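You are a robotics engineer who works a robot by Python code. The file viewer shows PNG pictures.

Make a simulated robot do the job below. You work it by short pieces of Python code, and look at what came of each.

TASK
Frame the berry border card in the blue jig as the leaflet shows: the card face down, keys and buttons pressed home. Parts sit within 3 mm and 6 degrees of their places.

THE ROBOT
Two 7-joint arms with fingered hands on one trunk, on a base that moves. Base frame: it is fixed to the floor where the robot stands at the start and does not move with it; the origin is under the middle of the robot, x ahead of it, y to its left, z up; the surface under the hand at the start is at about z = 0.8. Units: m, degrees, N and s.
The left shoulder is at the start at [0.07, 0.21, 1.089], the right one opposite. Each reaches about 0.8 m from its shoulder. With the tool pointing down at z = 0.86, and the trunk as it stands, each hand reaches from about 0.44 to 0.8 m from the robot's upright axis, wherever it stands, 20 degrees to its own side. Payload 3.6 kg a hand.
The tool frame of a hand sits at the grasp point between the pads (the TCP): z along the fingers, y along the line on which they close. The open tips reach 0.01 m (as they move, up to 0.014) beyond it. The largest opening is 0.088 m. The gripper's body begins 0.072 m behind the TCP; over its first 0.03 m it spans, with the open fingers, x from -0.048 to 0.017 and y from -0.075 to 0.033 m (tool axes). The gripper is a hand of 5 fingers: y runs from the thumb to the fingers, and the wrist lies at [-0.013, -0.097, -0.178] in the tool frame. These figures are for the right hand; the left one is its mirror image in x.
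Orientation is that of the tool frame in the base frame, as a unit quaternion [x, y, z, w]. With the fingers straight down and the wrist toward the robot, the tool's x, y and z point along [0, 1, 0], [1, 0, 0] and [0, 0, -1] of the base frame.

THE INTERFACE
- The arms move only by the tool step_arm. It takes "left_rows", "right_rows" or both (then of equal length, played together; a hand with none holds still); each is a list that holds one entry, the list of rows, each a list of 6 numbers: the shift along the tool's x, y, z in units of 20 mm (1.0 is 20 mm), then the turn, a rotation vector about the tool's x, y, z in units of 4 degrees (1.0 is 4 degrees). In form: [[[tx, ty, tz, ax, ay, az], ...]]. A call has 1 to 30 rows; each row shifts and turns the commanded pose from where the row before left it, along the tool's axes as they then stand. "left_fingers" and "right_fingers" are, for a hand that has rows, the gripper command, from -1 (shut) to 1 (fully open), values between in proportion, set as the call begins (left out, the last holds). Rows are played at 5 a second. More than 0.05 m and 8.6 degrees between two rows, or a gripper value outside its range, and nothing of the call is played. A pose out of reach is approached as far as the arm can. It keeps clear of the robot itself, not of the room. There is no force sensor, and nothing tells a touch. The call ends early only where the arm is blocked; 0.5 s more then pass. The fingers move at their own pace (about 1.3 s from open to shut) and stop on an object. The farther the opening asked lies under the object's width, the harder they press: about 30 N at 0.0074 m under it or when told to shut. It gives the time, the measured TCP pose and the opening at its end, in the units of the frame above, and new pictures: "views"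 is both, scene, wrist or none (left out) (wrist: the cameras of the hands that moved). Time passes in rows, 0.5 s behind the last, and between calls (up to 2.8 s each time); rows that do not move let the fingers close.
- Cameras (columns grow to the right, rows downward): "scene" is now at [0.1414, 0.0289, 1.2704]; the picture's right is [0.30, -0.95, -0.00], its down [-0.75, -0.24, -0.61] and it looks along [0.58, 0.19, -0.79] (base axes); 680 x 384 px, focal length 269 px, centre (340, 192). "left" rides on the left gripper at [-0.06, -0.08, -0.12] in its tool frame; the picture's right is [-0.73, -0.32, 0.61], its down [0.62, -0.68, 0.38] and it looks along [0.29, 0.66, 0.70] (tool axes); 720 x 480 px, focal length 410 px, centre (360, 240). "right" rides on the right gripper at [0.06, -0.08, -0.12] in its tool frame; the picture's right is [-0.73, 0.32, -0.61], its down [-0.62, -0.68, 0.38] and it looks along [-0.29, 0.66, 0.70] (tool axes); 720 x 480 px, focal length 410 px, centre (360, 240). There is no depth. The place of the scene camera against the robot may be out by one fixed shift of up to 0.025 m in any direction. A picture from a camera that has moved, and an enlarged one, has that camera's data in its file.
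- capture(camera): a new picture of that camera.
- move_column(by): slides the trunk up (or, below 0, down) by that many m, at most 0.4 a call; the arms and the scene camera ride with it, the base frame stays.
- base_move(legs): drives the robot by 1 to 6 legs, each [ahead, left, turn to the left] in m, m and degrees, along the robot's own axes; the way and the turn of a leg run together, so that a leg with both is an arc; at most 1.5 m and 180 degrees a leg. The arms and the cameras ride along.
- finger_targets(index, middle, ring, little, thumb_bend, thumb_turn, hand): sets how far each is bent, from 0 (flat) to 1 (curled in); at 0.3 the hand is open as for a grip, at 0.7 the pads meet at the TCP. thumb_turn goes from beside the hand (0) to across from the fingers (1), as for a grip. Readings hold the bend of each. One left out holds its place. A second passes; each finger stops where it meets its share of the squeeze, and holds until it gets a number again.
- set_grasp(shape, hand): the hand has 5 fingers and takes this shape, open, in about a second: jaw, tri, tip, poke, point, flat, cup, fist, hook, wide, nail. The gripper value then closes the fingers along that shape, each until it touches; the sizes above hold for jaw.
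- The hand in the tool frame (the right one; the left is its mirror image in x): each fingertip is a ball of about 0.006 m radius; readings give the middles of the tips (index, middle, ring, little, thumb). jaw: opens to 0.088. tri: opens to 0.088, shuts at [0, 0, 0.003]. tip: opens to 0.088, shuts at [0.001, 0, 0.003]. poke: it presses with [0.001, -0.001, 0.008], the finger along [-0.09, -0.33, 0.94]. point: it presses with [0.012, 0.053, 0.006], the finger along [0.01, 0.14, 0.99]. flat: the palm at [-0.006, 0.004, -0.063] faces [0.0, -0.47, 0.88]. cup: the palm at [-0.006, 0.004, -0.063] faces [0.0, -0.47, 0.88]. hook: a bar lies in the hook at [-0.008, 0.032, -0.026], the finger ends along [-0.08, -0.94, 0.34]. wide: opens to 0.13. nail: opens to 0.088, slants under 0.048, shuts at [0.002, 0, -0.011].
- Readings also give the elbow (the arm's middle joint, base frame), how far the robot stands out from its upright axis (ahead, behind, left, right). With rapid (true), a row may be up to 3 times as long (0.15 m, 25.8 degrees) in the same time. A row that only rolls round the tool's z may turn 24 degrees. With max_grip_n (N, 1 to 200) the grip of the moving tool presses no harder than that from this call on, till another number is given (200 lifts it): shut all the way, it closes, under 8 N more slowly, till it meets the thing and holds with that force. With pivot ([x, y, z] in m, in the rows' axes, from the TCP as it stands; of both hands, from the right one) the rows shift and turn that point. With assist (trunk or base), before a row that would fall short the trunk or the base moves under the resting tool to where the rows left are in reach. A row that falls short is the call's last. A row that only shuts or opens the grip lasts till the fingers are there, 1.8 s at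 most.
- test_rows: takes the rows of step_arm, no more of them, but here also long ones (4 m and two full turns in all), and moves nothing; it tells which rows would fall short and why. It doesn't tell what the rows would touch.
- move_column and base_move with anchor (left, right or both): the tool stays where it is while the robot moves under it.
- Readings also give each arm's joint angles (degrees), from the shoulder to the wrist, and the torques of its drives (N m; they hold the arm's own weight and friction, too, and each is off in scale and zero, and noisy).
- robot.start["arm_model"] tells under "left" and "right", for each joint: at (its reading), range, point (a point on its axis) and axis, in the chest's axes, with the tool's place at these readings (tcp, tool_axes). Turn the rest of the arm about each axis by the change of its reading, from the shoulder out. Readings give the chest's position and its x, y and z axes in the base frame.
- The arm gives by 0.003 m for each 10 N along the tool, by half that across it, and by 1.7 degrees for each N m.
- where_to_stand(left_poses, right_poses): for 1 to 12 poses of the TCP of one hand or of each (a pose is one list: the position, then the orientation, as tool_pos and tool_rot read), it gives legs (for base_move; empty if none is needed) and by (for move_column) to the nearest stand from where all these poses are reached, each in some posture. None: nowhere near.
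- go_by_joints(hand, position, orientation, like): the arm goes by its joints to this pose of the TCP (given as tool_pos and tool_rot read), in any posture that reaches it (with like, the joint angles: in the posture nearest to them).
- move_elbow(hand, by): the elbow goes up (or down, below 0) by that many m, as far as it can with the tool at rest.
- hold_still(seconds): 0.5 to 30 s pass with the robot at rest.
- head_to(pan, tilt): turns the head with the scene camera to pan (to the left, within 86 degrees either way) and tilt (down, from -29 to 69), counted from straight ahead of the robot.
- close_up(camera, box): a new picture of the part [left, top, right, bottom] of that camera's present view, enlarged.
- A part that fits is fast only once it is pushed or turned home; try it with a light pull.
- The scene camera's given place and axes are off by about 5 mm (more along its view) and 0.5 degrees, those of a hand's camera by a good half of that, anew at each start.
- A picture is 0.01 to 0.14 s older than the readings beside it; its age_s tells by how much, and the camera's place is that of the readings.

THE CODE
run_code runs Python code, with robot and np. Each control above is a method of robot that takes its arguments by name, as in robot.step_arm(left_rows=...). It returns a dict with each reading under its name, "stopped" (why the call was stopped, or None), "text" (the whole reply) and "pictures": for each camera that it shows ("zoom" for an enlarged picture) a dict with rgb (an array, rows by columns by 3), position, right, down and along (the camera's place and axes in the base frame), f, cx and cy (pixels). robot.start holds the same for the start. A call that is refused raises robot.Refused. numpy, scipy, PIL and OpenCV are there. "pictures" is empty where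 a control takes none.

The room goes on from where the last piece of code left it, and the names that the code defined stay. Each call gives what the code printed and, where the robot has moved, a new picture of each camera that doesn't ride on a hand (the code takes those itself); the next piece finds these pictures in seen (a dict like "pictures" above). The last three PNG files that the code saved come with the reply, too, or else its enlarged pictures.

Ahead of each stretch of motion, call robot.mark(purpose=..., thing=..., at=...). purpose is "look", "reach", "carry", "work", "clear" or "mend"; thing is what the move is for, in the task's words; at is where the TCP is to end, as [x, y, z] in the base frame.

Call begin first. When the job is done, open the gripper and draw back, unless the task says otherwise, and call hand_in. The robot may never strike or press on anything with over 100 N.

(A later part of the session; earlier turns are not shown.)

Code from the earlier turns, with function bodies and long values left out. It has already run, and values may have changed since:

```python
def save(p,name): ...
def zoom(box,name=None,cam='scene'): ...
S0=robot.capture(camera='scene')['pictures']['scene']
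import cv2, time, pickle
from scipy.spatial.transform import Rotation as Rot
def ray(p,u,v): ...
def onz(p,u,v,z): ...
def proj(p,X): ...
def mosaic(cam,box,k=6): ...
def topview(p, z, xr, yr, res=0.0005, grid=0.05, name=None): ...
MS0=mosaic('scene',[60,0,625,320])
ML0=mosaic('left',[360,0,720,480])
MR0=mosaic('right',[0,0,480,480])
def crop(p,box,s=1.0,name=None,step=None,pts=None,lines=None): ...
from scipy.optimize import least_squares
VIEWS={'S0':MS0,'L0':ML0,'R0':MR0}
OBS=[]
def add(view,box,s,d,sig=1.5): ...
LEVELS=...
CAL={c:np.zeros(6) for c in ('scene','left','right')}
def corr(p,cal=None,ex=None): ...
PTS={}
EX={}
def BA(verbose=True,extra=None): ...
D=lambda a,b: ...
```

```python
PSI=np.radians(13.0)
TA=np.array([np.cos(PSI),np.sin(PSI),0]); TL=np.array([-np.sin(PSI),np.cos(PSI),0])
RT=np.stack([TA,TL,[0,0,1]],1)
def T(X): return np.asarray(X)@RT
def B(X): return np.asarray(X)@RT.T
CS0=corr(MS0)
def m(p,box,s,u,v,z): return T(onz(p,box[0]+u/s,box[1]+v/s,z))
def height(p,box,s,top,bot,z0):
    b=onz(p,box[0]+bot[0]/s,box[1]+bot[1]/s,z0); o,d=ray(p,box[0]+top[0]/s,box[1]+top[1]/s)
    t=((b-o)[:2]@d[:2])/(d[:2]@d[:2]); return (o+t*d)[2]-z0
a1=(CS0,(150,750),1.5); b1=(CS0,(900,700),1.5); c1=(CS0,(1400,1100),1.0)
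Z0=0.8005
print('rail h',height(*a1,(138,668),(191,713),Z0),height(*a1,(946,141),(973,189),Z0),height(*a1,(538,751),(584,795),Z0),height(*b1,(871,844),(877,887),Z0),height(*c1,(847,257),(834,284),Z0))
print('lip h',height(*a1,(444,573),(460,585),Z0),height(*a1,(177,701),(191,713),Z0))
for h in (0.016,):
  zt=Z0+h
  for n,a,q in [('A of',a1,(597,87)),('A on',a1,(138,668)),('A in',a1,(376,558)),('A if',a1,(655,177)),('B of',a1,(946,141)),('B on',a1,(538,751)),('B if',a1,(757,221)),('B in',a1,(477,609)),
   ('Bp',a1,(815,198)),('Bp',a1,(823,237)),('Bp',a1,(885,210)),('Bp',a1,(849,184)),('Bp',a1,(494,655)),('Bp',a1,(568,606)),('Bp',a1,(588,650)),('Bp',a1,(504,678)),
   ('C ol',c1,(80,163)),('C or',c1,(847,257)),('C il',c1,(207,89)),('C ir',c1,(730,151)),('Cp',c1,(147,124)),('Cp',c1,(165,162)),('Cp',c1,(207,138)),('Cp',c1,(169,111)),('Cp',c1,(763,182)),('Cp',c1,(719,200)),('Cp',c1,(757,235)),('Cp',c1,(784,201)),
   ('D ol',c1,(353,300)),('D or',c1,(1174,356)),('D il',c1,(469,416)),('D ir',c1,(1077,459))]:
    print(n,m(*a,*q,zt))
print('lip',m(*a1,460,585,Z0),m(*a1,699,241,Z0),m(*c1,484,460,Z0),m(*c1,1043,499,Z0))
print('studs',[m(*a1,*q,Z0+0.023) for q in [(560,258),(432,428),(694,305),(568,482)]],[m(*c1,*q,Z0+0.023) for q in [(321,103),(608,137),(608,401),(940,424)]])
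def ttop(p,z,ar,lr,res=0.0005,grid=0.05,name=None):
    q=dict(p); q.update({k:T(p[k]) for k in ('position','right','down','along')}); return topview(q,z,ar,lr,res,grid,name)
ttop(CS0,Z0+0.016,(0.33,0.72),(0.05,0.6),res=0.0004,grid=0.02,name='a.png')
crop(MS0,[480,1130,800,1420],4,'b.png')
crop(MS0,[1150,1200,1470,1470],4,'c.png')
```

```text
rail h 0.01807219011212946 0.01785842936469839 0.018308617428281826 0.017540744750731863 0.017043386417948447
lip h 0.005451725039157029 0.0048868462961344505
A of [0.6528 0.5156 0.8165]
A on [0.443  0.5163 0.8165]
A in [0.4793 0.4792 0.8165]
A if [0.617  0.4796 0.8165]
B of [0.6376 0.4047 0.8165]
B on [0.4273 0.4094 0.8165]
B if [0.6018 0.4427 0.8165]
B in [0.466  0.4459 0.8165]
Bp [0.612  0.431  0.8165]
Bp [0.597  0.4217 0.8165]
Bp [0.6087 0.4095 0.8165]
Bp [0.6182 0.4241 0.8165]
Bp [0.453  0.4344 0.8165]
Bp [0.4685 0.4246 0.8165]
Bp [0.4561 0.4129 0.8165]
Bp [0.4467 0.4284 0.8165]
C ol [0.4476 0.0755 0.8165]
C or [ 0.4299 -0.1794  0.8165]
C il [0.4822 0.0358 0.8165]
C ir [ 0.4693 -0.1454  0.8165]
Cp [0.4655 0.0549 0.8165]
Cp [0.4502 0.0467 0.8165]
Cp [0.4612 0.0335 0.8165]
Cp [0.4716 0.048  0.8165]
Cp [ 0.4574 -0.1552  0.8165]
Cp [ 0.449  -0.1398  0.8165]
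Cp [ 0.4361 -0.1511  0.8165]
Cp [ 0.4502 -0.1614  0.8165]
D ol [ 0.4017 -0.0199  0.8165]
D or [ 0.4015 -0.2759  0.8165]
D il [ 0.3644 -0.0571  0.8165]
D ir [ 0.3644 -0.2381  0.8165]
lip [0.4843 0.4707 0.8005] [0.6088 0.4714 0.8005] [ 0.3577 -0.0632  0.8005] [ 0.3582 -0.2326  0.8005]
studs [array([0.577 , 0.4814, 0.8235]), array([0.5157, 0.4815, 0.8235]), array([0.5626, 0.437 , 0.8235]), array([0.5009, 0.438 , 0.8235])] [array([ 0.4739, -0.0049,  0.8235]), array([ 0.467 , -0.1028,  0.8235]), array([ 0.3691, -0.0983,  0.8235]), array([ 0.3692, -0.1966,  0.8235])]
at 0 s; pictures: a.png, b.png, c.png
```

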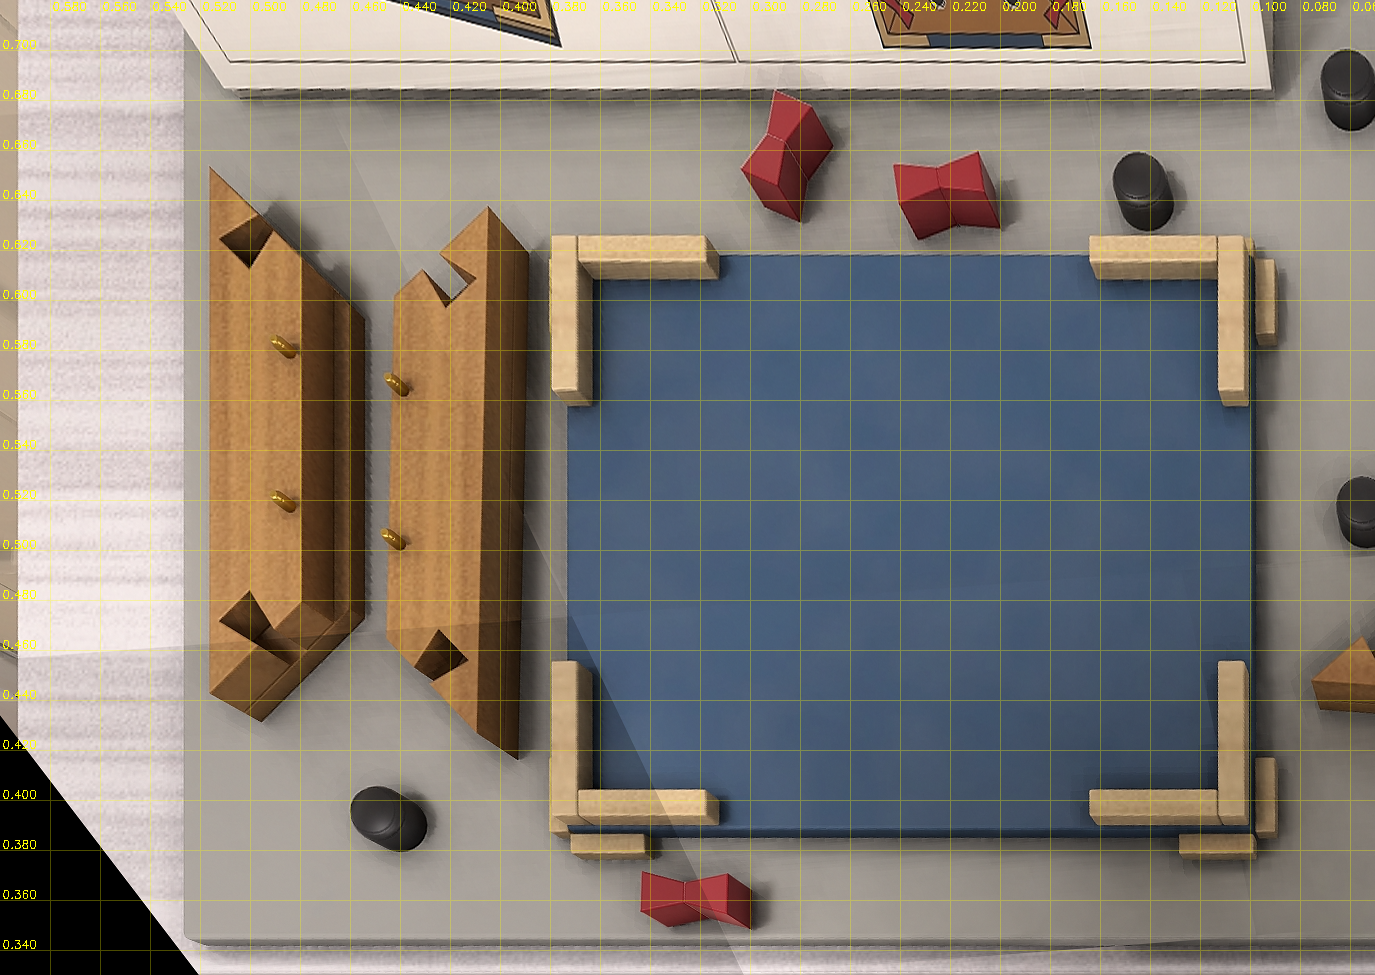

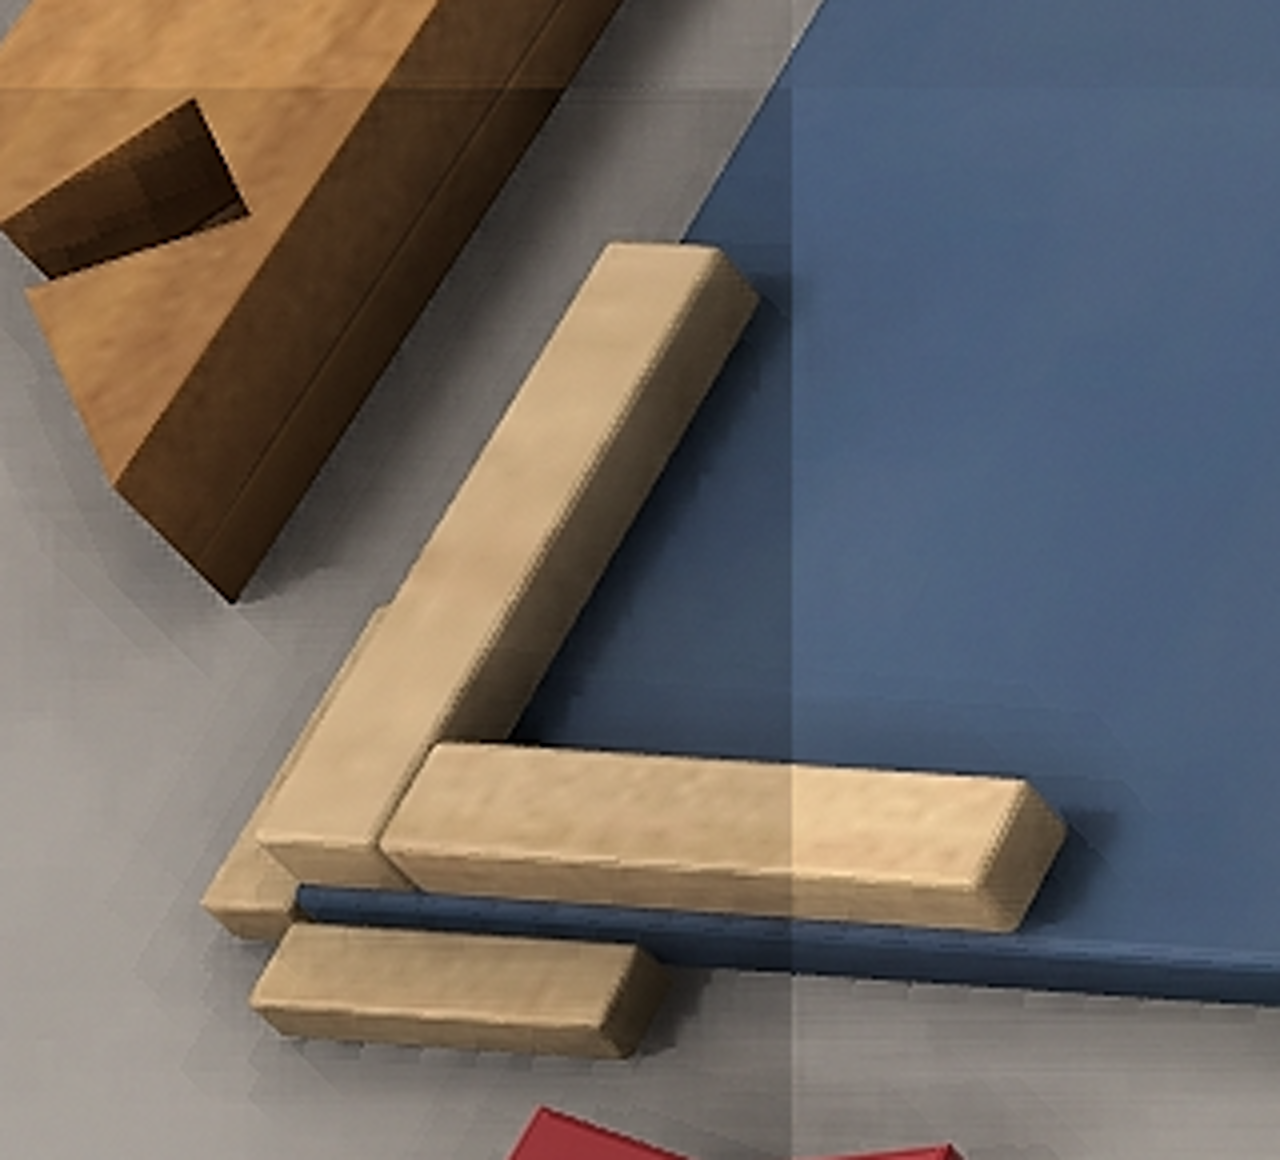

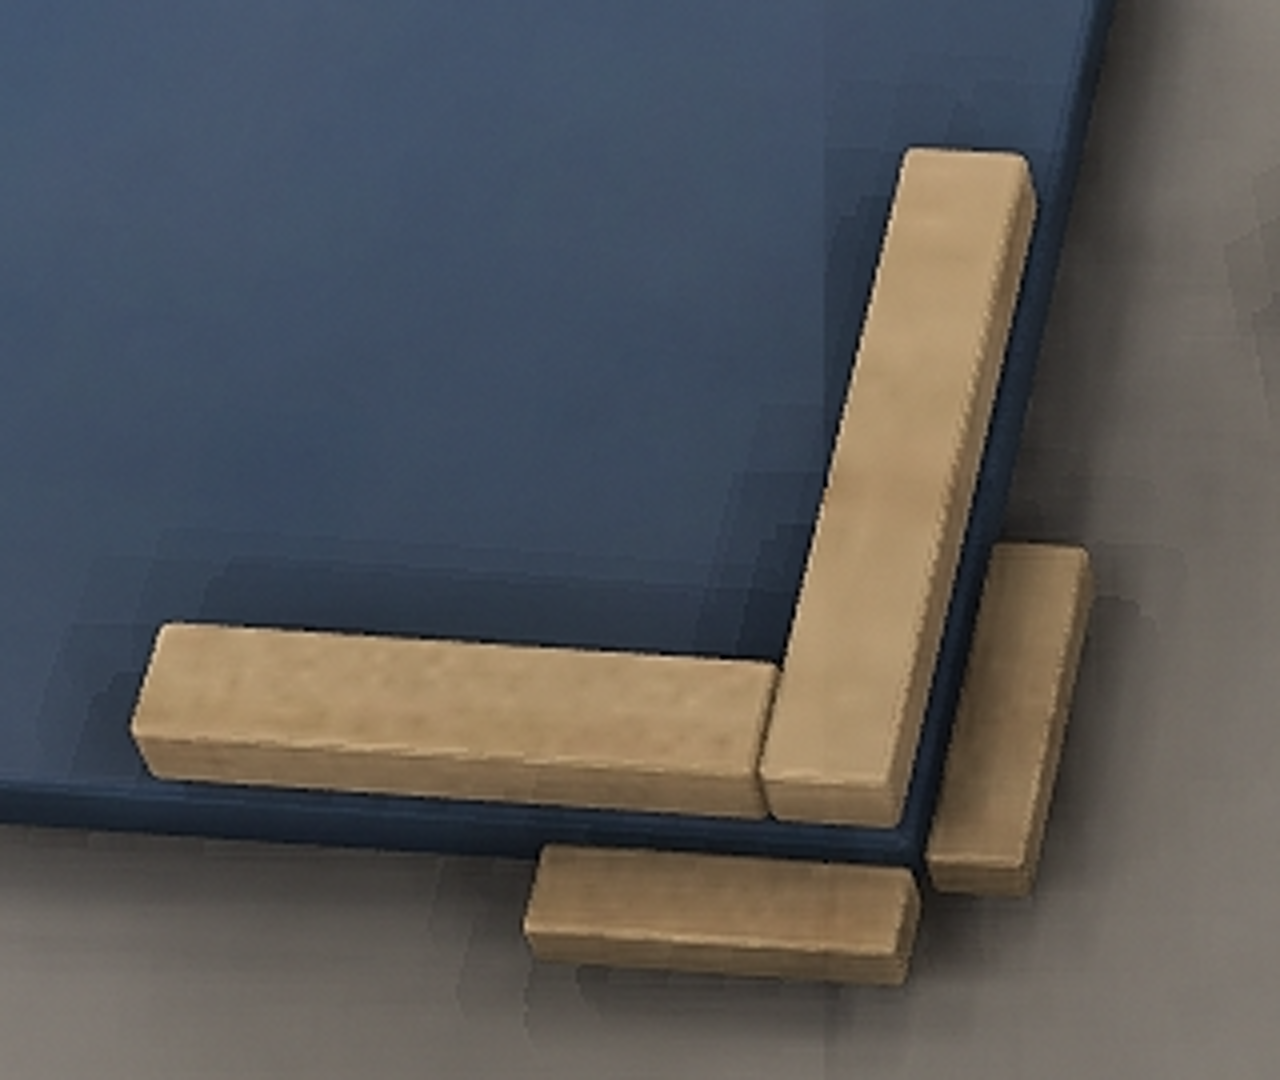

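```python
from scipy.ndimage import map_coordinates, gaussian_filter1d
def tcam(p):
    q=dict(p); q.update({k:T(p[k]) for k in ('position','right','down','along')}); return q
def Rz(d): return Rot.from_euler('z',d,degrees=True).as_matrix()
def segpts(p,sg,ts):
    a,b=np.array(sg[0],float),np.array(sg[1],float); P=a+np.outer(ts,b-a)
    if len(sg)>2 and sg[2]:
        n=np.cross(b-a,P-p['position']); n/=np.linalg.norm(n,axis=1)[:,None]
        n*=np.sign(n@np.array(sg[3],float))[:,None]; P=P+sg[2]*n
    return proj(p,P)
def findedges(p,segs,rng,spacing=12,minG=2.0):
    if '_f' not in p: p['_f']=np.asarray(p['rgb'])
    im=p['_f']; out=[]
    for i,sg in enumerate(segs):
        if sg is None: continue
        e=segpts(p,sg,np.array([0,1.])); L=np.linalg.norm(e[1]-e[0])
        if L<8 or L>6000: continue
        n=int(min(max(2,L//spacing),40)); ts=(np.arange(n)+0.5)/n; P=segpts(p,sg,ts)
        d=(e[1]-e[0])/L; nn=np.array([-d[1],d[0]]); s=np.arange(-rng-2,rng+2.01,0.5); w=np.linspace(-1,1,7)*min(4,L/n/2.5)
        Q=P[:,None,None,:]+s[None,:,None,None]*nn+w[None,None,:,None]*d-0.5
        ok=(Q[...,0].min((1,2))>0)&(Q[...,1].min((1,2))>0)&(Q[...,0].max((1,2))<im.shape[1]-1)&(Q[...,1].max((1,2))<im.shape[0]-1)
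        v=cv2.remap(im,Q[...,0].reshape(n,-1).astype(np.float32),Q[...,1].reshape(n,-1).astype(np.float32),cv2.INTER_LINEAR).reshape(n,len(s),7,3).astype(float).mean(2)
        g=np.linalg.norm(gaussian_filter1d(v,1.6,axis=1,order=1),axis=2)*2
        gw=g*np.exp(-0.5*(s/(rng*1.2))**2)
        for j in range(n):
            if not ok[j]: continue
            k=np.argmax(gw[j,4:-4])+4
            if g[j,k]<minG or g[j,k]<g[j,k-1] or g[j,k]<g[j,k+1]: continue
            den=g[j,k-1]-2*g[j,k]+g[j,k+1]; o=0.5*(g[j,k-1]-g[j,k+1])/den if den<0 else 0
            out.append((i,ts[j],P[j]+nn*(s[k]+0.5*o),nn))
    return out
def efit(views,model,x0,sig,rngs=(10,5,3),verbose=True,px=0.7):
    # model(x,vi)->segs ; sig prior sd
    x0=np.array(x0,float); x=x0.copy(); sig=np.array(sig,float)
    for rng in rngs:
        E=[]
        for vi,p in enumerate(views):
            ed=findedges(p,model(x,vi),rng); G={}
            for i,t,q,n in ed: G.setdefault(i,[]).append((t,q,n))
            E.append({i:(np.array([a[0] for a in g]),np.array([a[1] for a in g]),g[0][2]) for i,g in G.items()})
        def f(y):
            xx=x0+y*sig; r=[y]
            for vi,p in enumerate(views):
                S=model(xx,vi)
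                for i,(t,q,n) in E[vi].items(): r.append((segpts(p,S[i],t)-q)@n/px)
            return np.concatenate(r)
        s=least_squares(f,(x-x0)/sig,loss='cauchy',f_scale=1.5,diff_step=None); x=x0+s.x*sig
    r=s.fun[len(x):]*px; sd=np.sqrt(np.diag(np.linalg.pinv(s.jac.T@s.jac)))*sig
    if verbose: print('n',len(r),'inl',(abs(r)<1.5).sum(),'med',np.median(abs(r)).round(2),'sd',np.round(sd,5))
    return x
def show(p,segs,name,s=None,pad=40,maxw=1000):
    L=[segpts(p,sg,np.array([0,1.])) for sg in segs if sg is not None]; A=np.concatenate(L)
    H,W=p['rgb'].shape[:2]
    box=[max(0,A[:,0].min()-pad),max(0,A[:,1].min()-pad),min(W,A[:,0].max()+pad),min(H,A[:,1].max()+pad)]
    if s is None: s=min(maxw/(box[2]-box[0]),maxw*0.8/(box[3]-box[1]),4)
    return crop(p,box,s,name,lines=L)
def place(segs,c,R):
    c=np.array(c,float)
    return [None if s is None else ((c+R@np.array(s[0],float),c+R@np.array(s[1],float))+((s[2],R@np.array(s[3],float)) if len(s)>2 else ())) for s in segs]
def boxsil(lo,hi,cam,r=0.001):
    # silhouette edges of a rounded box (local axes), cam local
    lo=np.array(lo,float)+r; hi=np.array(hi,float)-r; S=[]
    for ax in (0,1):
        o=1-ax
        for so in (-1,1):
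            for sz in (-1,1):
                a=np.zeros(3);b=np.zeros(3); a[ax]=lo[ax]+0.001;b[ax]=hi[ax]-0.001
                a[o]=b[o]=hi[o] if so>0 else lo[o]; a[2]=b[2]=hi[2] if sz>0 else lo[2]
                v1=so*(cam[o]-a[o])>0; v2=sz*(cam[2]-a[2])>0
                n=np.zeros(3); n[o]=so; n[2]=sz
                S.append((a,b,r,n) if v1!=v2 else None)
    return S
def jigsegs(x,cam,x0=None):
    ca,cl,yaw,ha,hl,zp,zb,w,ln,r=x; R=Rz(yaw); c=np.array([ca,cl,0]); cl_=(np.array(cam)-JIG0[:3]*[1,1,0]); S=[]
    for sa in (-1,1):
        for sl in (-1,1):
            A=sorted([sa*(ha-ln),sa*(ha+w)]); Lr=sorted([sl*hl,sl*(hl+w)]); S+=boxsil([A[0],Lr[0],zp],[A[1],Lr[1],zb],cl_,r)
            A=sorted([sa*ha,sa*(ha+w)]); Lr=sorted([sl*(hl-ln),sl*hl]); S+=boxsil([A[0],Lr[0],zp],[A[1],Lr[1],zb],cl_,r)
    return place(S,c,R)
TS0=tcam(CS0)
JIG0=np.array([0.5075,0.2405,0,0.1055,0.128,0.8085,0.8185,0.010,0.055,0.001])
JIG=efit([TS0],lambda x,vi:jigsegs(x,TS0['position']),JIG0,[.003,.003,1,.002,.002,.002,.002,.0003,.003,.0003],rngs=(14,8,4,3))
print(JIG*1000); show(TS0,jigsegs(JIG,TS0['position']),'a.png',maxw=1400)
```

```text
n 188 inl 181 med 0.08 sd [0.0012 0.0008 0.0131 0.0003 0.0004 0.0015 0.0015 0.0001 0.0002 0.0003]
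[509.1182 240.3557   0.6235 105.2685 127.7197 809.9011 817.7259  10.6931  51.3806   0.9447]
at 0 s; pictures: a.png
```

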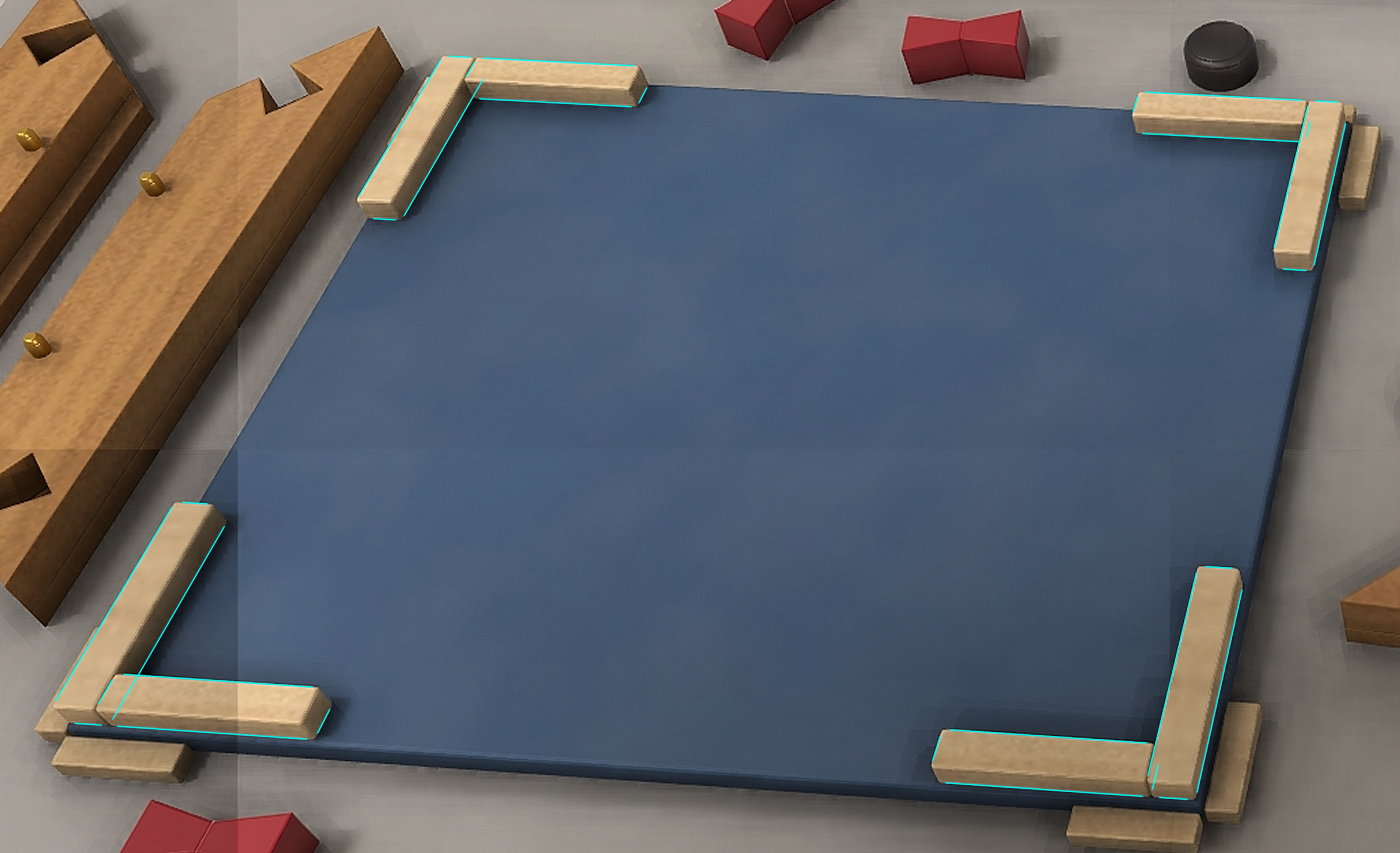

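```python
def prism(poly,z0,z1,cam,top=True,bottom=True,vert=False,skip=()):
    # poly counter-clockwise, local cam
    S=[];n=len(poly); poly=np.array(poly,float)
    area=0.5*np.sum(poly[:,0]*np.roll(poly[:,1],-1)-poly[:,1]*np.roll(poly[:,0],-1)); sg=np.sign(area)
    for i in range(n):
        a,b=poly[i],poly[(i+1)%n]; d=b-a; nn=sg*np.array([d[1],-d[0]]); vis=nn@(cam[:2]-a)>0
        a2=a+0.04*d; b2=b-0.04*d
        tv=cam[2]>z1; bv=cam[2]<z0
        S.append((np.r_[a2,z1],np.r_[b2,z1]) if (top and i not in skip and (tv or vis)) else None)
        S.append((np.r_[a2,z0],np.r_[b2,z0]) if (bottom and i not in skip and (vis or bv)) else None)
    return S
RD=dict(w=0.037,w2=0.049,h=0.018,h2=0.005,s=0.0319,m=0.0046,e=0.0086,d=0.0171)
def railpoly(L,P):
    pts=[]
    for sy in (1,-1):
        tip=np.array([0,sy*L/2]); u=np.array([1,-sy])/2**.5; v=np.array([-1,-sy])/2**.5
        q=[tip,tip+u*(P['s']-P['m']),tip+u*(P['s']-P['e'])+v*P['d'],tip+u*(P['s']+P['e'])+v*P['d'],tip+u*(P['s']+P['m']),np.array([P['w'],sy*(L/2-P['w'])])]
        pts+=q if sy>0 else q[::-1]
    return pts
def railloc(L,P,cam):
    S=prism(railpoly(L,P),0,P['h'],cam,bottom=False)
    lip=[(0,L/2),(P['w2'],L/2-P['w2']),(P['w2'],-L/2+P['w2']),(0,-L/2)]
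    S+=prism(lip,0,P['h2'],cam,top=False)
    vis=cam[0]>P['w']
    S.append(((P['w2'],L/2-P['w2'],P['h2']),(P['w2'],-L/2+P['w2'],P['h2'])) if cam[0]>P['w2']-(cam[2]-P['h'])*0.9 else None)
    return S
def railsegs(pose,L,cam,P=None,pose0=None):
    P=P or RD; pose0=pose if pose0 is None else pose0
    def RR(q): return Rz(q[3])@(Rot.from_rotvec(np.radians([q[4],q[5],0])).as_matrix() if len(q)>4 else np.eye(3))
    return place(railloc(L,P,RR(pose0).T@(np.array(cam)-pose0[:3])),pose[:3],RR(pose))
R0s={'A':[0.546,0.514,Z0,-90.2],'B':[0.5305,0.4055,Z0,88.8],'C':[0.437,-0.0515,Z0,-4.0],'D':[0.400,-0.1473,Z0,180]}
keys_=list(RD)
def allr(x,vi):
    P=dict(zip(keys_,x[14:])); S=[]
    for i,k in enumerate('ABCD'):
        S+=railsegs(np.array([x[3*i],x[3*i+1],Z0,x[3*i+2]]),x[12] if k in 'AB' else x[13],TS0['position'],P,np.array(R0s[k]))
    return S
x0=np.r_[np.ravel([[R0s[k][0],R0s[k][1],R0s[k][3]] for k in 'ABCD']),0.2092,0.2548,[RD[k] for k in keys_]]
x=efit([TS0],allr,x0,[.002,.002,1]*4+[.002]*2+[.001]*8,rngs=(10,6,4,3))
print(x[:12].reshape(4,3),x[12:14]*1000,dict(zip(keys_,(x[14:]*1000).round(2))))
RD=dict(zip(keys_,x[14:])); LS,LL=x[12:14]; RAIL={k:np.array([x[3*i],x[3*i+1],Z0,x[3*i+2]]) for i,k in enumerate('ABCD')}
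S=allr(x,0); n=len(S)//4
show(TS0,S[:2*n],'a.png'); show(TS0,S[2*n:],'b.png',maxw=1300)
KD=dict(l=0.01725,e=0.0081,m=0.0042,h=0.014)
def keysegs(pose,cam,P=None,pose0=None):
    P=P or KD; pose0=pose if pose0 is None else pose0
    def RR(q): return Rz(q[3])@(Rot.from_rotvec(np.radians([q[4],q[5],0])).as_matrix() if len(q)>4 else np.eye(3))
    poly=[(P['l'],P['e']),(0,P['m']),(-P['l'],P['e']),(-P['l'],-P['e']),(0,-P['m']),(P['l'],-P['e'])]
    return place(prism(poly,0,P['h'],RR(pose0).T@(np.array(cam)-pose0[:3])),pose[:3],RR(pose))
def k0(a,pts):
    q=np.array([m(*a,*p_,Z0+0.014) for p_ in pts]); c=q.mean(0); d=q[0]+q[1]-q[2]-q[3]
    return np.array([c[0],c[1],Z0,np.degrees(np.arctan2(d[1],d[0]))])
K0=[k0(b1,[(269,130),(312,147),(231,218),(189,200)]),k0(b1,[(398,205),(392,241),(522,199),(518,236)]),k0(a1,[(698,986),(659,1051),(851,999),(816,1066)]),k0(b1,[(1085,1009),(1034,1057),(1204,1103),(1153,1155)])]
def allk(x,vi):
    P=dict(zip(list(KD),x[12:])); S=[]
    for i in range(4): S+=keysegs(np.array([x[3*i],x[3*i+1],Z0,x[3*i+2]]),TS0['position'],P,K0[i])
    return S
x=efit([TS0],allk,np.r_[np.ravel([k[[0,1,3]] for k in K0]),list(KD.values())],[.001,.001,2]*4+[.001]*4,rngs=(5,3,3))
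print(x[:12].reshape(4,3),x[12:]*1000); KD=dict(zip(list(KD),x[12:])); KEY=[np.array([x[3*i],x[3*i+1],Z0,x[3*i+2]]) for i in range(4)]
```

```text
n 643 inl 617 med 0.22 sd [0.0001 0.0001 0.0468 0.0001 0.     0.0343 0.     0.0001 0.0226 0.0001 0.0001 0.02   0.0002 0.0001 0.     0.0001 0.0001 0.0001 0.0001 0.0001 0.0001 0.0001]
[[  0.5459   0.5134 -89.976 ]
 [  0.5301   0.4048  88.7455]
 [  0.4374  -0.0518  -3.9903]
 [  0.3999  -0.1474 179.9831]] [209.453  253.8578] {'w': np.float64(36.52), 'w2': np.float64(48.51), 'h': np.float64(18.43), 'h2': np.float64(5.2), 's': np.float64(31.41), 'm': np.float64(4.54), 'e': np.float64(8.62), 'd': np.float64(17.62)}
n 102 inl 100 med 0.12 sd [0.0002 0.0002 0.6547 0.0001 0.0001 0.529  0.0001 0.0001 0.3254 0.0001 0.0001 0.2693 0.0001 0.0001 0.0001 0.0001]
[[  0.667    0.2907 -23.1372]
 [  0.6509   0.2256  98.183 ]
 [  0.3639   0.3276  88.6191]
 [  0.393    0.0139  52.5668]] [17.2669  8.0451  3.9716 14.2822]
at 0 s; pictures: a.png, b.png
```

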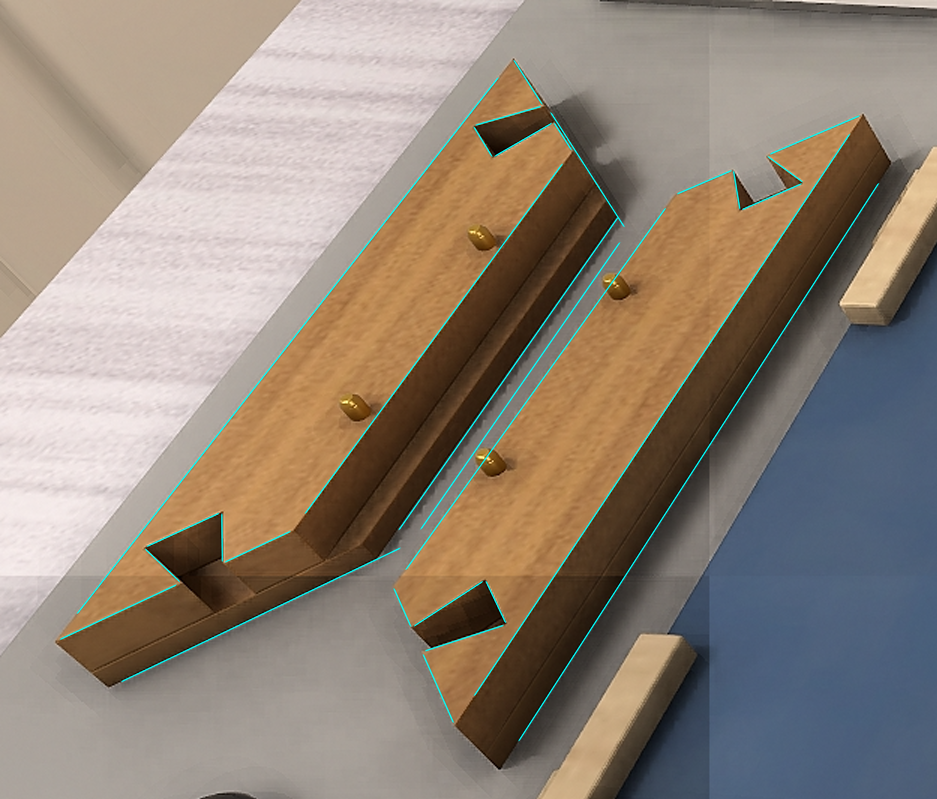

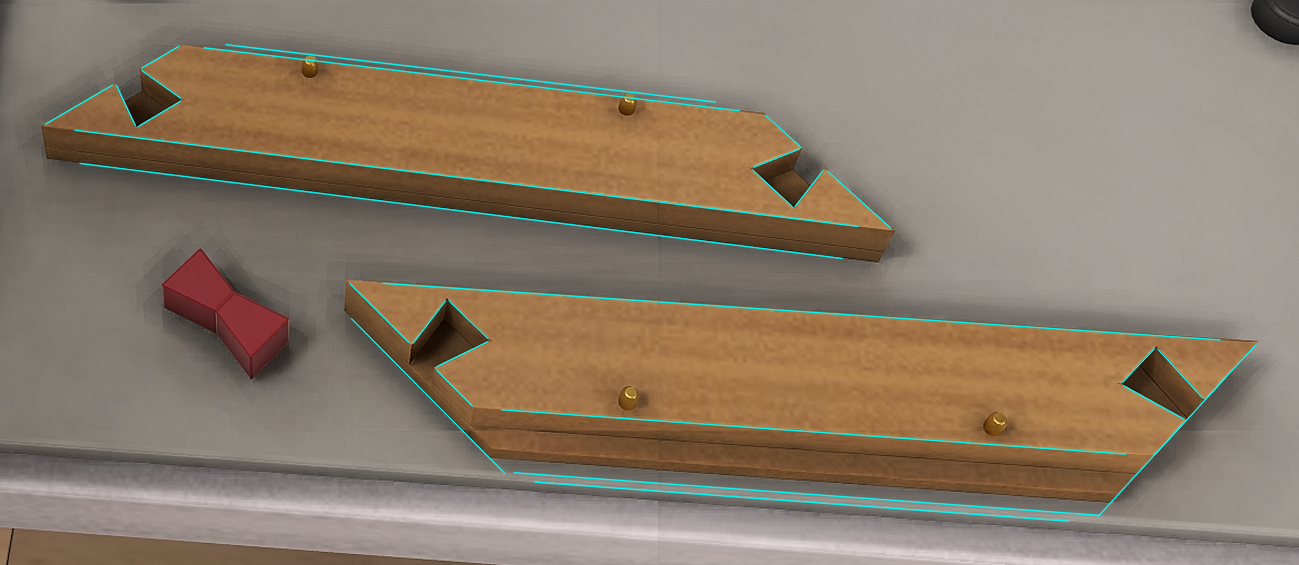

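```python
RD['w2']=0.0425
x0=np.r_[np.ravel([[RAIL[k][0],RAIL[k][1],RAIL[k][3]] for k in 'ABCD']),LS,LL,[RD[k] for k in keys_]]
x=efit([TS0],allr,x0,[.002,.002,1]*4+[.002]*2+[.001]*8,rngs=(4,3,3))
print(x[:12].reshape(4,3),x[12:14]*1000,{k:round(float(v)*1000,2) for k,v in zip(keys_,x[14:])})
RD=dict(zip(keys_,x[14:])); LS,LL=x[12:14]; RAIL={k:np.array([x[3*i],x[3*i+1],Z0,x[3*i+2]]) for i,k in enumerate('ABCD')}
AM=robot.start['arm_model']
def rv(ax,a):
    ax=np.array(ax,float); ax/=np.linalg.norm(ax); K=np.array([[0,-ax[2],ax[1]],[ax[2],0,-ax[0]],[-ax[1],ax[0],0]]); return np.eye(3)+np.sin(a)*K+(1-np.cos(a))*K@K
def FK(h,q,jac=False):
    M=AM[h]; R=np.eye(3); t=np.zeros(3); ax=[];pt=[]
    for i in range(7):
        a=np.array(M['axis'][i]); p=np.array(M['point'][i]); ax.append(R@a); pt.append(R@p+t)
        Ri=rv(a,np.radians(q[i]-M['at'][i])); t=t+R@(p-Ri@p); R=R@Ri
    P=R@np.array(M['tcp'])+t; Rt=R@np.array(M['tool_axes']).T
    if jac:
        J=np.array([np.r_[np.cross(a,P-p),a] for a,p in zip(ax,pt)]).T; return P,Rt,J,pt
    return P,Rt
def IK(h,P,R,q0,it=80,center=0.15):
    rg=np.array(AM[h]['range']); q=np.array(q0,float); mid=rg.mean(1); hw=(rg[:,1]-rg[:,0])/2
    for k in range(it):
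        p,r,J,pt=FK(h,q,True); e=np.r_[P-p,0.3*Rot.from_matrix(R@r.T).as_rotvec()]; J=J*np.r_[1,1,1,.3,.3,.3][:,None]
        Jp=J.T@np.linalg.inv(J@J.T+1e-4*np.eye(6)); u=(q-mid)/hw
        dq=Jp@e+(np.eye(7)-Jp@J)@(-center*u**5)*(k<it-10)
        dq*=min(1,0.25/max(1e-9,abs(dq).max())); q=np.clip(q+np.degrees(dq),rg[:,0],rg[:,1])
    p,r,J,pt=FK(h,q,True); err=np.linalg.norm(np.r_[P-p,0.3*Rot.from_matrix(R@r.T).as_rotvec()])
    return q,err,np.minimum(q-rg[:,0],rg[:,1]-q).min(),pt[3]
DOWN=np.array([[0,1,0],[1,0,0],[0,0,-1.]]).T
def dn(th,tilt=0): return Rz(th)@DOWN@rv([1,0,0],np.radians(-tilt))
def reach(h,P,R,stand,q0=None):
    # P,R in table axes; stand=(a,l,yaw,dz)
    Rs=Rz(stand[2]); c=np.array([stand[0],stand[1],1.0884+stand[3]])
    return IK(h,Rs.T@(np.array(P)-c),Rs.T@R,AM[h]['at'] if q0 is None else q0)
tests=[('left',(0.546,0.495,0.812),-90),('left',(0.53,0.423,0.812),-90),('left',(0.509,0.131,0.82),-90),('left',(0.509,0.35,0.82),-90),
('right',(0.455,-0.053,0.812),-4),('right',(0.382,-0.147,0.812),0),('right',(0.42,0.24,0.82),0),('right',(0.595,0.24,0.82),0),('left',(0.42,0.24,0.82),0),('left',(0.595,0.24,0.82),0),('left',(0.455,-0.053,0.812),-4),('left',(0.382,-0.147,0.812),0)]
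for st in [(0,0,-13,0),(0,0.15,0,0),(0,0.15,0,0.15),(0,0.15,0,0.3)]:
    print(st)
    for h,P,th in tests:
        q,e,mg,el=reach(h,P,dn(th),st); print('  ',h,P,th,q.round(0),round(e*1000,1),round(mg),el.round(2))
```

```text
n 665 inl 655 med 0.17 sd [0.0001 0.0001 0.0403 0.0001 0.     0.0333 0.     0.0001 0.0222 0.0001 0.     0.0187 0.0002 0.0001 0.     0.0001 0.0001 0.0001 0.0001 0.0001 0.0001 0.0001]
[[  0.5459   0.5134 -90.0052]
 [  0.5302   0.4049  88.7424]
 [  0.4374  -0.0518  -3.992 ]
 [  0.4     -0.1475 179.9799]] [209.5939 254.1413] {'w': 36.58, 'w2': 42.68, 'h': 18.34, 'h2': 6.06, 's': 31.51, 'm': 4.52, 'e': 8.64, 'd': 17.67}
(0, 0, -13, 0)
   left (0.546, 0.495, 0.812) -90 [  74.   62.  -82.   16.  124.  -81. -124.] 131.0 0 [ 0.23  0.47 -0.04]
   left (0.53, 0.423, 0.812) -90 [  66.   78.  -79.   58.  129.  -81. -104.] 16.9 0 [ 0.16  0.5  -0.03]
   left (0.509, 0.131, 0.82) -90 [-64. 122.  37. 102. 141. -37. -71.] 0.0 2 [0.24 0.46 0.06]
   left (0.509, 0.35, 0.82) -90 [ 39.  82. -48.  81. 123. -76. -88.] 0.0 5 [ 0.12  0.51 -0.04]
   right (0.455, -0.053, 0.812) -4 [ 102.    8. -121.  111. -129.   65.  -70.] 0.0 16 [ 0.37 -0.23  0.05]
   right (0.382, -0.147, 0.812) 0 [  97.   33. -120.  133. -143.   71.  -77.] 0.0 10 [ 0.34 -0.36  0.02]
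   right (0.42, 0.24, 0.82) 0 [  82.  -23. -102.   66. -131.   81.  -84.] 156.6 0 [ 0.33 -0.06 -0.05]
   right (0.595, 0.24, 0.82) 0 [  78.  -23. -100.   17. -124.   63. -115.] 352.2 0 [ 0.33 -0.06 -0.06]
   left (0.42, 0.24, 0.82) 0 [  6. 101. -36. 144.  30. -57.  89.] 5.2 0 [0.09 0.51 0.04]
   left (0.595, 0.24, 0.82) 0 [-50. 125.  17. 107.  50. -33.  88.] 0.0 16 [0.23 0.46 0.1 ]
   left (0.455, -0.053, 0.812) -4 [-66. 147.  53. 124.  49. -72. 125.] 129.2 0 [0.32 0.36 0.1 ]
   left (0.382, -0.147, 0.812) 0 [-66. 147.  61. 126.  57. -81. 144.] 266.7 0 [0.32 0.36 0.1 ]
(0, 0.15, 0, 0)
   left (0.546, 0.495, 0.812) -90 [ -66.  135.   34.   60.  164.  -66. -110.] 94.0 0 [0.29 0.42 0.07]
   left (0.53, 0.423, 0.812) -90 [ -66.  137.   34.   75.  164.  -54. -102.] 47.6 0 [0.29 0.41 0.07]
   left (0.509, 0.131, 0.82) -90 [-66. 147.  53.  90. 143. -30. -57.] 165.2 0 [0.32 0.36 0.09]
   left (0.509, 0.35, 0.82) -90 [-66. 138.  38.  88. 158. -44. -90.] 27.2 0 [0.29 0.4  0.08]
   right (0.455, -0.053, 0.812) -4 [  84.   61. -105.  130. -143.   70.  -94.] 0.0 11 [ 0.24 -0.47 -0.02]
   right (0.382, -0.147, 0.812) 0 [  58.   89.  -83.  140. -145.   56. -111.] 0.0 4 [ 0.1  -0.52 -0.01]
   right (0.42, 0.24, 0.82) 0 [ 110.   -6. -123.  109. -118.   68.  -54.] 0.0 13 [ 0.36 -0.15  0.09]
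   right (0.595, 0.24, 0.82) 0 [  93.   -3. -113.   69. -118.   61.  -94.] 0.0 20 [ 0.37 -0.17  0.  ]
   left (0.42, 0.24, 0.82) 0 [-66. 147.  48. 133.  42. -68. 120.] 43.6 0 [0.32 0.36 0.09]
   left (0.595, 0.24, 0.82) 0 [-66. 147.  49.  96.  58. -47.  93.] 124.2 0 [0.32 0.36 0.09]
   left (0.455, -0.053, 0.812) -4 [-66. 147.  67. 115.  54. -80. 131.] 433.5 0 [0.32 0.35 0.1 ]
   left (0.382, -0.147, 0.812) 0 [-66. 147.  68. 119.  59. -81. 155.] 544.8 0 [0.32 0.35 0.1 ]
(0, 0.15, 0, 0.15)
   left (0.546, 0.495, 0.812) -90 [ -66.  135.   35.   60.  164.  -54. -120.] 283.1 0 [0.29 0.41 0.07]
   left (0.53, 0.423, 0.812) -90 [ -66.  138.   35.   72.  164.  -43. -114.] 254.0 0 [0.3  0.4  0.08]
   left (0.509, 0.131, 0.82) -90 [-66. 147.  46.  90. 149. -15. -71.] 313.1 0 [0.32 0.36 0.09]
   left (0.509, 0.35, 0.82) -90 [ -66.  143.   35.   82.  164.  -33. -107.] 224.0 0 [0.31 0.38 0.08]
   right (0.455, -0.053, 0.812) -4 [  55.   54.  -97.  112. -164.   61.  -90.] 9.0 0 [ 0.23 -0.44 -0.12]
   right (0.382, -0.147, 0.812) 0 [   4.   70.  -47.  121. -164.   48. -111.] 30.2 0 [ 0.1  -0.49 -0.12]
   right (0.42, 0.24, 0.82) 0 [  81.   -6. -128.   93. -141.   71.  -55.] 0.0 10 [ 0.36 -0.15 -0.07]
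   right (0.595, 0.24, 0.82) 0 [  71.   -9. -113.   47. -133.   51.  -96.] 0.0 14 [ 0.35 -0.13 -0.11]
   left (0.42, 0.24, 0.82) 0 [-66. 147.  33. 125.  18. -67. 142.] 239.1 0 [0.32 0.36 0.09]
   left (0.595, 0.24, 0.82) 0 [-66. 147.  37.  93.  33. -40. 122.] 286.3 0 [0.32 0.36 0.09]
   left (0.455, -0.053, 0.812) -4 [-66. 147.  54. 117.  36. -81. 150.] 548.8 0 [0.32 0.36 0.1 ]
   left (0.382, -0.147, 0.812) 0 [-66. 147.  56. 123.  40. -81. 172.] 638.8 0 [0.32 0.36 0.1 ]
(0, 0.15, 0, 0.3)
   left (0.546, 0.495, 0.812) -90 [ -66.  133.   38.   63.  164.  -41. -131.] 470.9 0 [0.28 0.42 0.07]
   left (0.53, 0.423, 0.812) -90 [ -66.  137.   38.   73.  164.  -31. -125.] 453.7 0 [0.29 0.41 0.08]
   left (0.509, 0.131, 0.82) -90 [-66. 147.  33.  86.  68.  13.   8.] 474.2 0 [0.32 0.36 0.09]
   left (0.509, 0.35, 0.82) -90 [ -66.  141.   38.   83.  164.  -21. -118.] 432.3 0 [0.31 0.39 0.08]
   right (0.455, -0.053, 0.812) -4 [  54.   35. -118.   82. -164.   45.  -64.] 87.3 0 [ 0.27 -0.37 -0.17]
   right (0.382, -0.147, 0.812) 0 [ -15.   30.  -14.   90. -164.   33. -158.] 26.4 0 [ 0.03 -0.36 -0.27]
   right (0.42, 0.24, 0.82) 0 [  53.  -10. -127.   59. -158.   59.  -63.] 0.0 6 [ 0.3  -0.14 -0.19]
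   right (0.595, 0.24, 0.82) 0 [  56.  -18. -147.   22. -119.   30.  -84.] 60.2 0 [ 0.29 -0.1  -0.18]
   left (0.42, 0.24, 0.82) 0 [-66. 147.  25. 120.   2. -77. 157.] 457.3 0 [0.32 0.37 0.08]
   left (0.595, 0.24, 0.82) 0 [-66. 147.  29.  91.  10. -46. 148.] 476.4 0 [0.32 0.36 0.09]
   left (0.455, -0.053, 0.812) -4 [-66. 147.  43. 116.  19. -81. 164.] 676.9 0 [0.32 0.36 0.09]
   left (0.382, -0.147, 0.812) 0 [-66. 147.  48. 121.  24. -81. 172.] 728.7 0 [0.32 0.36 0.09]
at 0 s; pictures: none, as the robot has not moved
```

```python
rng_=np.random.default_rng(0)
def sols(h,P,R,stand,n=14):
    rg=np.array(AM[h]['range']); out=[]
    for i in range(n):
        q0=rg[:,0]+(0.15+0.7*rng_.random(7))*(rg[:,1]-rg[:,0])
        q,e,mg,el=reach(h,P,R,stand,q0)
        if e<0.002 and not any(abs(q-o[0]).max()<25 for o in out): out.append((q,mg,el))
    return sorted(out,key=lambda o:-o[1])
t=time.time()
for st in [(0,0.15,0,0),(0,0.22,0,0.0)]:
    print(st)
    for h,P,th in tests[:10]:
        print('  ',h,P,th)
        for q,mg,el in sols(h,P,dn(th),st)[:3]: print('        ',q.round(0),round(mg),el.round(2))
print(time.time()-t)
```

```text
(0, 0.15, 0, 0)
   left (0.546, 0.495, 0.812) -90
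         [  85.   52. -103.   57.  -45.   75.   84.] 6 [ 0.28  0.44 -0.02]
         [ 76.  53. -86.  57. 125. -79. -92.] 2 [ 0.27  0.44 -0.05]
   left (0.53, 0.423, 0.812) -90
         [ 84.  54. -99.  75. -51.  66.  98.] 15 [ 0.27  0.44 -0.03]
         [ 73.  54. -82.  75. 119. -71. -79.] 10 [ 0.26  0.44 -0.05]
         [108.  -3. 143.  75.  74.  80.  32.] 1 [0.37 0.21 0.07]
   left (0.509, 0.131, 0.82) -90
         [ 79.  25. -91.  85. -77.  53. 141.] 28 [ 0.35  0.31 -0.05]
         [ 77.  25. -87.  85. 100. -55. -38.] 26 [ 0.35  0.31 -0.06]
         [ 100.   20. -122.   85.  -44.   35.  127.] 25 [0.36 0.29 0.04]
   left (0.509, 0.35, 0.82) -90
         [ 83.  53. -96.  88. -59.  60. 112.] 21 [ 0.27  0.44 -0.03]
         [ 73.  53. -82.  88. 113. -65. -65.] 16 [ 0.27  0.44 -0.06]
         [-65. 142.  30.  88. -11.  43.  82.] 1 [0.31 0.39 0.09]
   right (0.455, -0.053, 0.812) -4
         [  79.   62.  -99.  130. -144.   72.  -96.] 9 [ 0.23 -0.47 -0.04]
         [-59. 137.  30. 130.  36. -53. 113.] 7 [ 0.28 -0.41  0.1 ]
         [ 68.  62. -86. 130.  35. -75.  79.] 6 [ 0.23 -0.47 -0.06]
   right (0.382, -0.147, 0.812) 0
         [ 67.  89. -91. 140.  35. -56.  69.] 4 [ 0.1  -0.52 -0.01]
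         [ 40.  89. -65. 140.  35. -57.  68.] 4 [ 0.1  -0.52 -0.02]
         [ -8.  87. -15. 140.  36. -58.  66.] 4 [ 0.09 -0.52 -0.03]
   right (0.42, 0.24, 0.82) 0
         [ 105.   -4. -120.  109.   59.  -73.  123.] 8 [ 0.36 -0.17  0.07]
   right (0.595, 0.24, 0.82) 0
         [  93.   -3. -113.   69. -118.   61.  -94.] 20 [ 0.37 -0.17  0.  ]
         [ 83.  -0. -98.  69.  50. -70.  79.] 11 [ 0.37 -0.18 -0.04]
   left (0.42, 0.24, 0.82) 0
         [ 104.   34. -125.  133. -139.   73.  -67.] 8 [0.33 0.36 0.05]
         [  95.   38. -116.  133.   40.  -78.  107.] 3 [0.33 0.38 0.01]
   left (0.595, 0.24, 0.82) 0
         [  89.   30. -106.   93. -129.   61. -102.] 20 [ 0.35  0.34 -0.01]
         [  86.   31. -101.   93.   49.  -64.   76.] 17 [ 0.34  0.34 -0.02]
(0, 0.22, 0, 0.0)
   left (0.546, 0.495, 0.812) -90
         [  85.   51. -101.   69.  -49.   67.   95.] 14 [ 0.28  0.43 -0.02]
         [ 74.  51. -83.  69. 120. -73. -81.] 8 [ 0.28  0.43 -0.05]
         [106.  -2. 143.  69.  74.  81.  35.] 0 [0.37 0.22 0.06]
   left (0.53, 0.423, 0.812) -90
         [ 79.  50. -91.  81. -60.  63. 110.] 18 [ 0.28  0.42 -0.04]
         [110. -13. 145.  81.  80.  77.  34.] 2 [0.36 0.16 0.08]
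   left (0.509, 0.131, 0.82) -90
         [ 79.  14. -90.  77. -80.  52. 146.] 26 [ 0.37  0.25 -0.06]
         [  99.    8. -122.   77.  -41.   33.  130.] 25 [0.37 0.23 0.03]
         [ 74.  13. -84.  77.  94. -57. -34.] 24 [ 0.36  0.25 -0.08]
   left (0.509, 0.35, 0.82) -90
         [  87.   45. -102.   90.  -60.   52.  121.] 29 [ 0.3   0.41 -0.02]
         [ 72.  45. -81.  90. 107. -62. -54.] 19 [ 0.29  0.41 -0.07]
   right (0.455, -0.053, 0.812) -4
         [  68.   74.  -87.  128. -141.   64. -109.] 16 [ 0.17 -0.5  -0.04]
         [-51. 126.  19. 128.  34. -44. 103.] 15 [ 0.23 -0.45  0.1 ]
         [ -52.  124.   21.  128. -145.   45.  -80.] 14 [ 0.23 -0.46  0.09]
   right (0.382, -0.147, 0.812) 0
         [  17.  103.  -47.  133. -141.   37. -114.] 11 [ 0.07 -0.51  0.05]
         [ 37. 100. -64. 133.  42. -40.  60.] 11 [ 0.06 -0.52  0.03]
         [ -8. 113. -29. 133.  27. -30.  86.] 11 [ 0.11 -0.5   0.1 ]
   right (0.42, 0.24, 0.82) 0
         [ 110.    6. -126.  120. -126.   69.  -54.] 12 [ 0.36 -0.22  0.09]
   right (0.595, 0.24, 0.82) 0
         [  95.   10. -114.   81. -122.   60.  -93.] 21 [ 0.37 -0.24  0.01]
         [ 84.  13. -99.  81.  49. -69.  80.] 12 [ 0.37 -0.25 -0.03]
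   left (0.42, 0.24, 0.82) 0
         [ 110.   14. -128.  126. -131.   69.  -55.] 12 [0.36 0.26 0.09]
         [ 104.   18. -123.  126.   48.  -74.  121.] 7 [0.36 0.28 0.06]
         [ 130.   -8. -147.  126. -129.   44.  -30.] 0 [0.31 0.15 0.18]
   left (0.595, 0.24, 0.82) 0
         [  95.   17. -113.   87. -124.   60.  -94.] 21 [0.37 0.27 0.01]
         [  87.   19. -103.   87.   50.  -66.   81.] 15 [ 0.37  0.28 -0.02]
23.38515329360962
at 0 s; pictures: none, as the robot has not moved
```

```python
robot.mark(purpose='look',thing='floor to the left, before driving there',at=[0.4805,0.3041,1.1206])
r=robot.head_to(pan=70,tilt=45); LAST=r
print(r['text'])
p=r['pictures']['scene']
print(T(onz(S0,15,203,0)),T(onz(S0,0,285,0)),T(onz(S0,310,363,0.15)))
```

```text
clock: 1.6
left_tool_pos: [0.4808, 0.3045, 1.1208]
left_tool_rot: [0.707, 0.707, -0.002, 0.0]
left_width: 0.0878
left_shape: jaw
left_bend: [0.3, 0.3, 0.3, 0.3, 0.3, 0.97]
left_fingertips: [[-0.0055, 0.0484, 0.0016], [0.0082, 0.0502, 0.003], [0.023, 0.0496, 0.0004], [0.0359, 0.0482, -0.016], [-0.0004, -0.0493, 0.0002]]
left_joint angles: [-9.6, 124.2, 29.8, 110.0, 105.9, -62.6, 37.9]
left_joint torques: [7.61, 6.86, 5.16, -3.93, -0.23, 0.32, -0.01]
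left_elbow: [0.1275, 0.4549, 1.2696]
right_tool_pos: [0.5554, -0.1183, 1.0906]
right_tool_rot: [0.707, 0.707, -0.001, -0.001]
right_width: 0.0874
right_shape: jaw
right_bend: [0.3, 0.3, 0.3, 0.3, 0.3, 0.97]
right_fingertips: [[0.0057, 0.0489, 0.0025], [-0.0095, 0.0504, 0.0035], [-0.0228, 0.0496, 0.0001], [-0.0362, 0.0486, -0.0164], [-0.0003, -0.0496, 0.0014]]
right_joint angles: [119.2, 37.3, -95.5, 98.9, -97.8, 81.0, -117.6]
right_joint torques: [13.04, -2.0, 5.41, -1.61, -0.51, -0.28, 0.04]
right_elbow: [0.3016, -0.3722, 1.212]
trunk travel left (down, up): [-0.625, 0.315]
robot x, y, heading: [-0.0005, -0.0041, -0.0]
stands out: [0.619, 0.267, 0.535, 0.439]
chest position: [0.0026, 0.0006, 1.0884]
chest axes: [[1.0, 0.0, -0.0025], [0.0, 1.0, -0.0006], [0.0025, 0.0006, 1.0]]
head pan, tilt: [70.0, 44.9]
[0.8919 1.9501 0.    ] [0.4417 1.631  0.    ] [0.2394 0.1108 0.15  ]
at 2 s; pictures: scene
```

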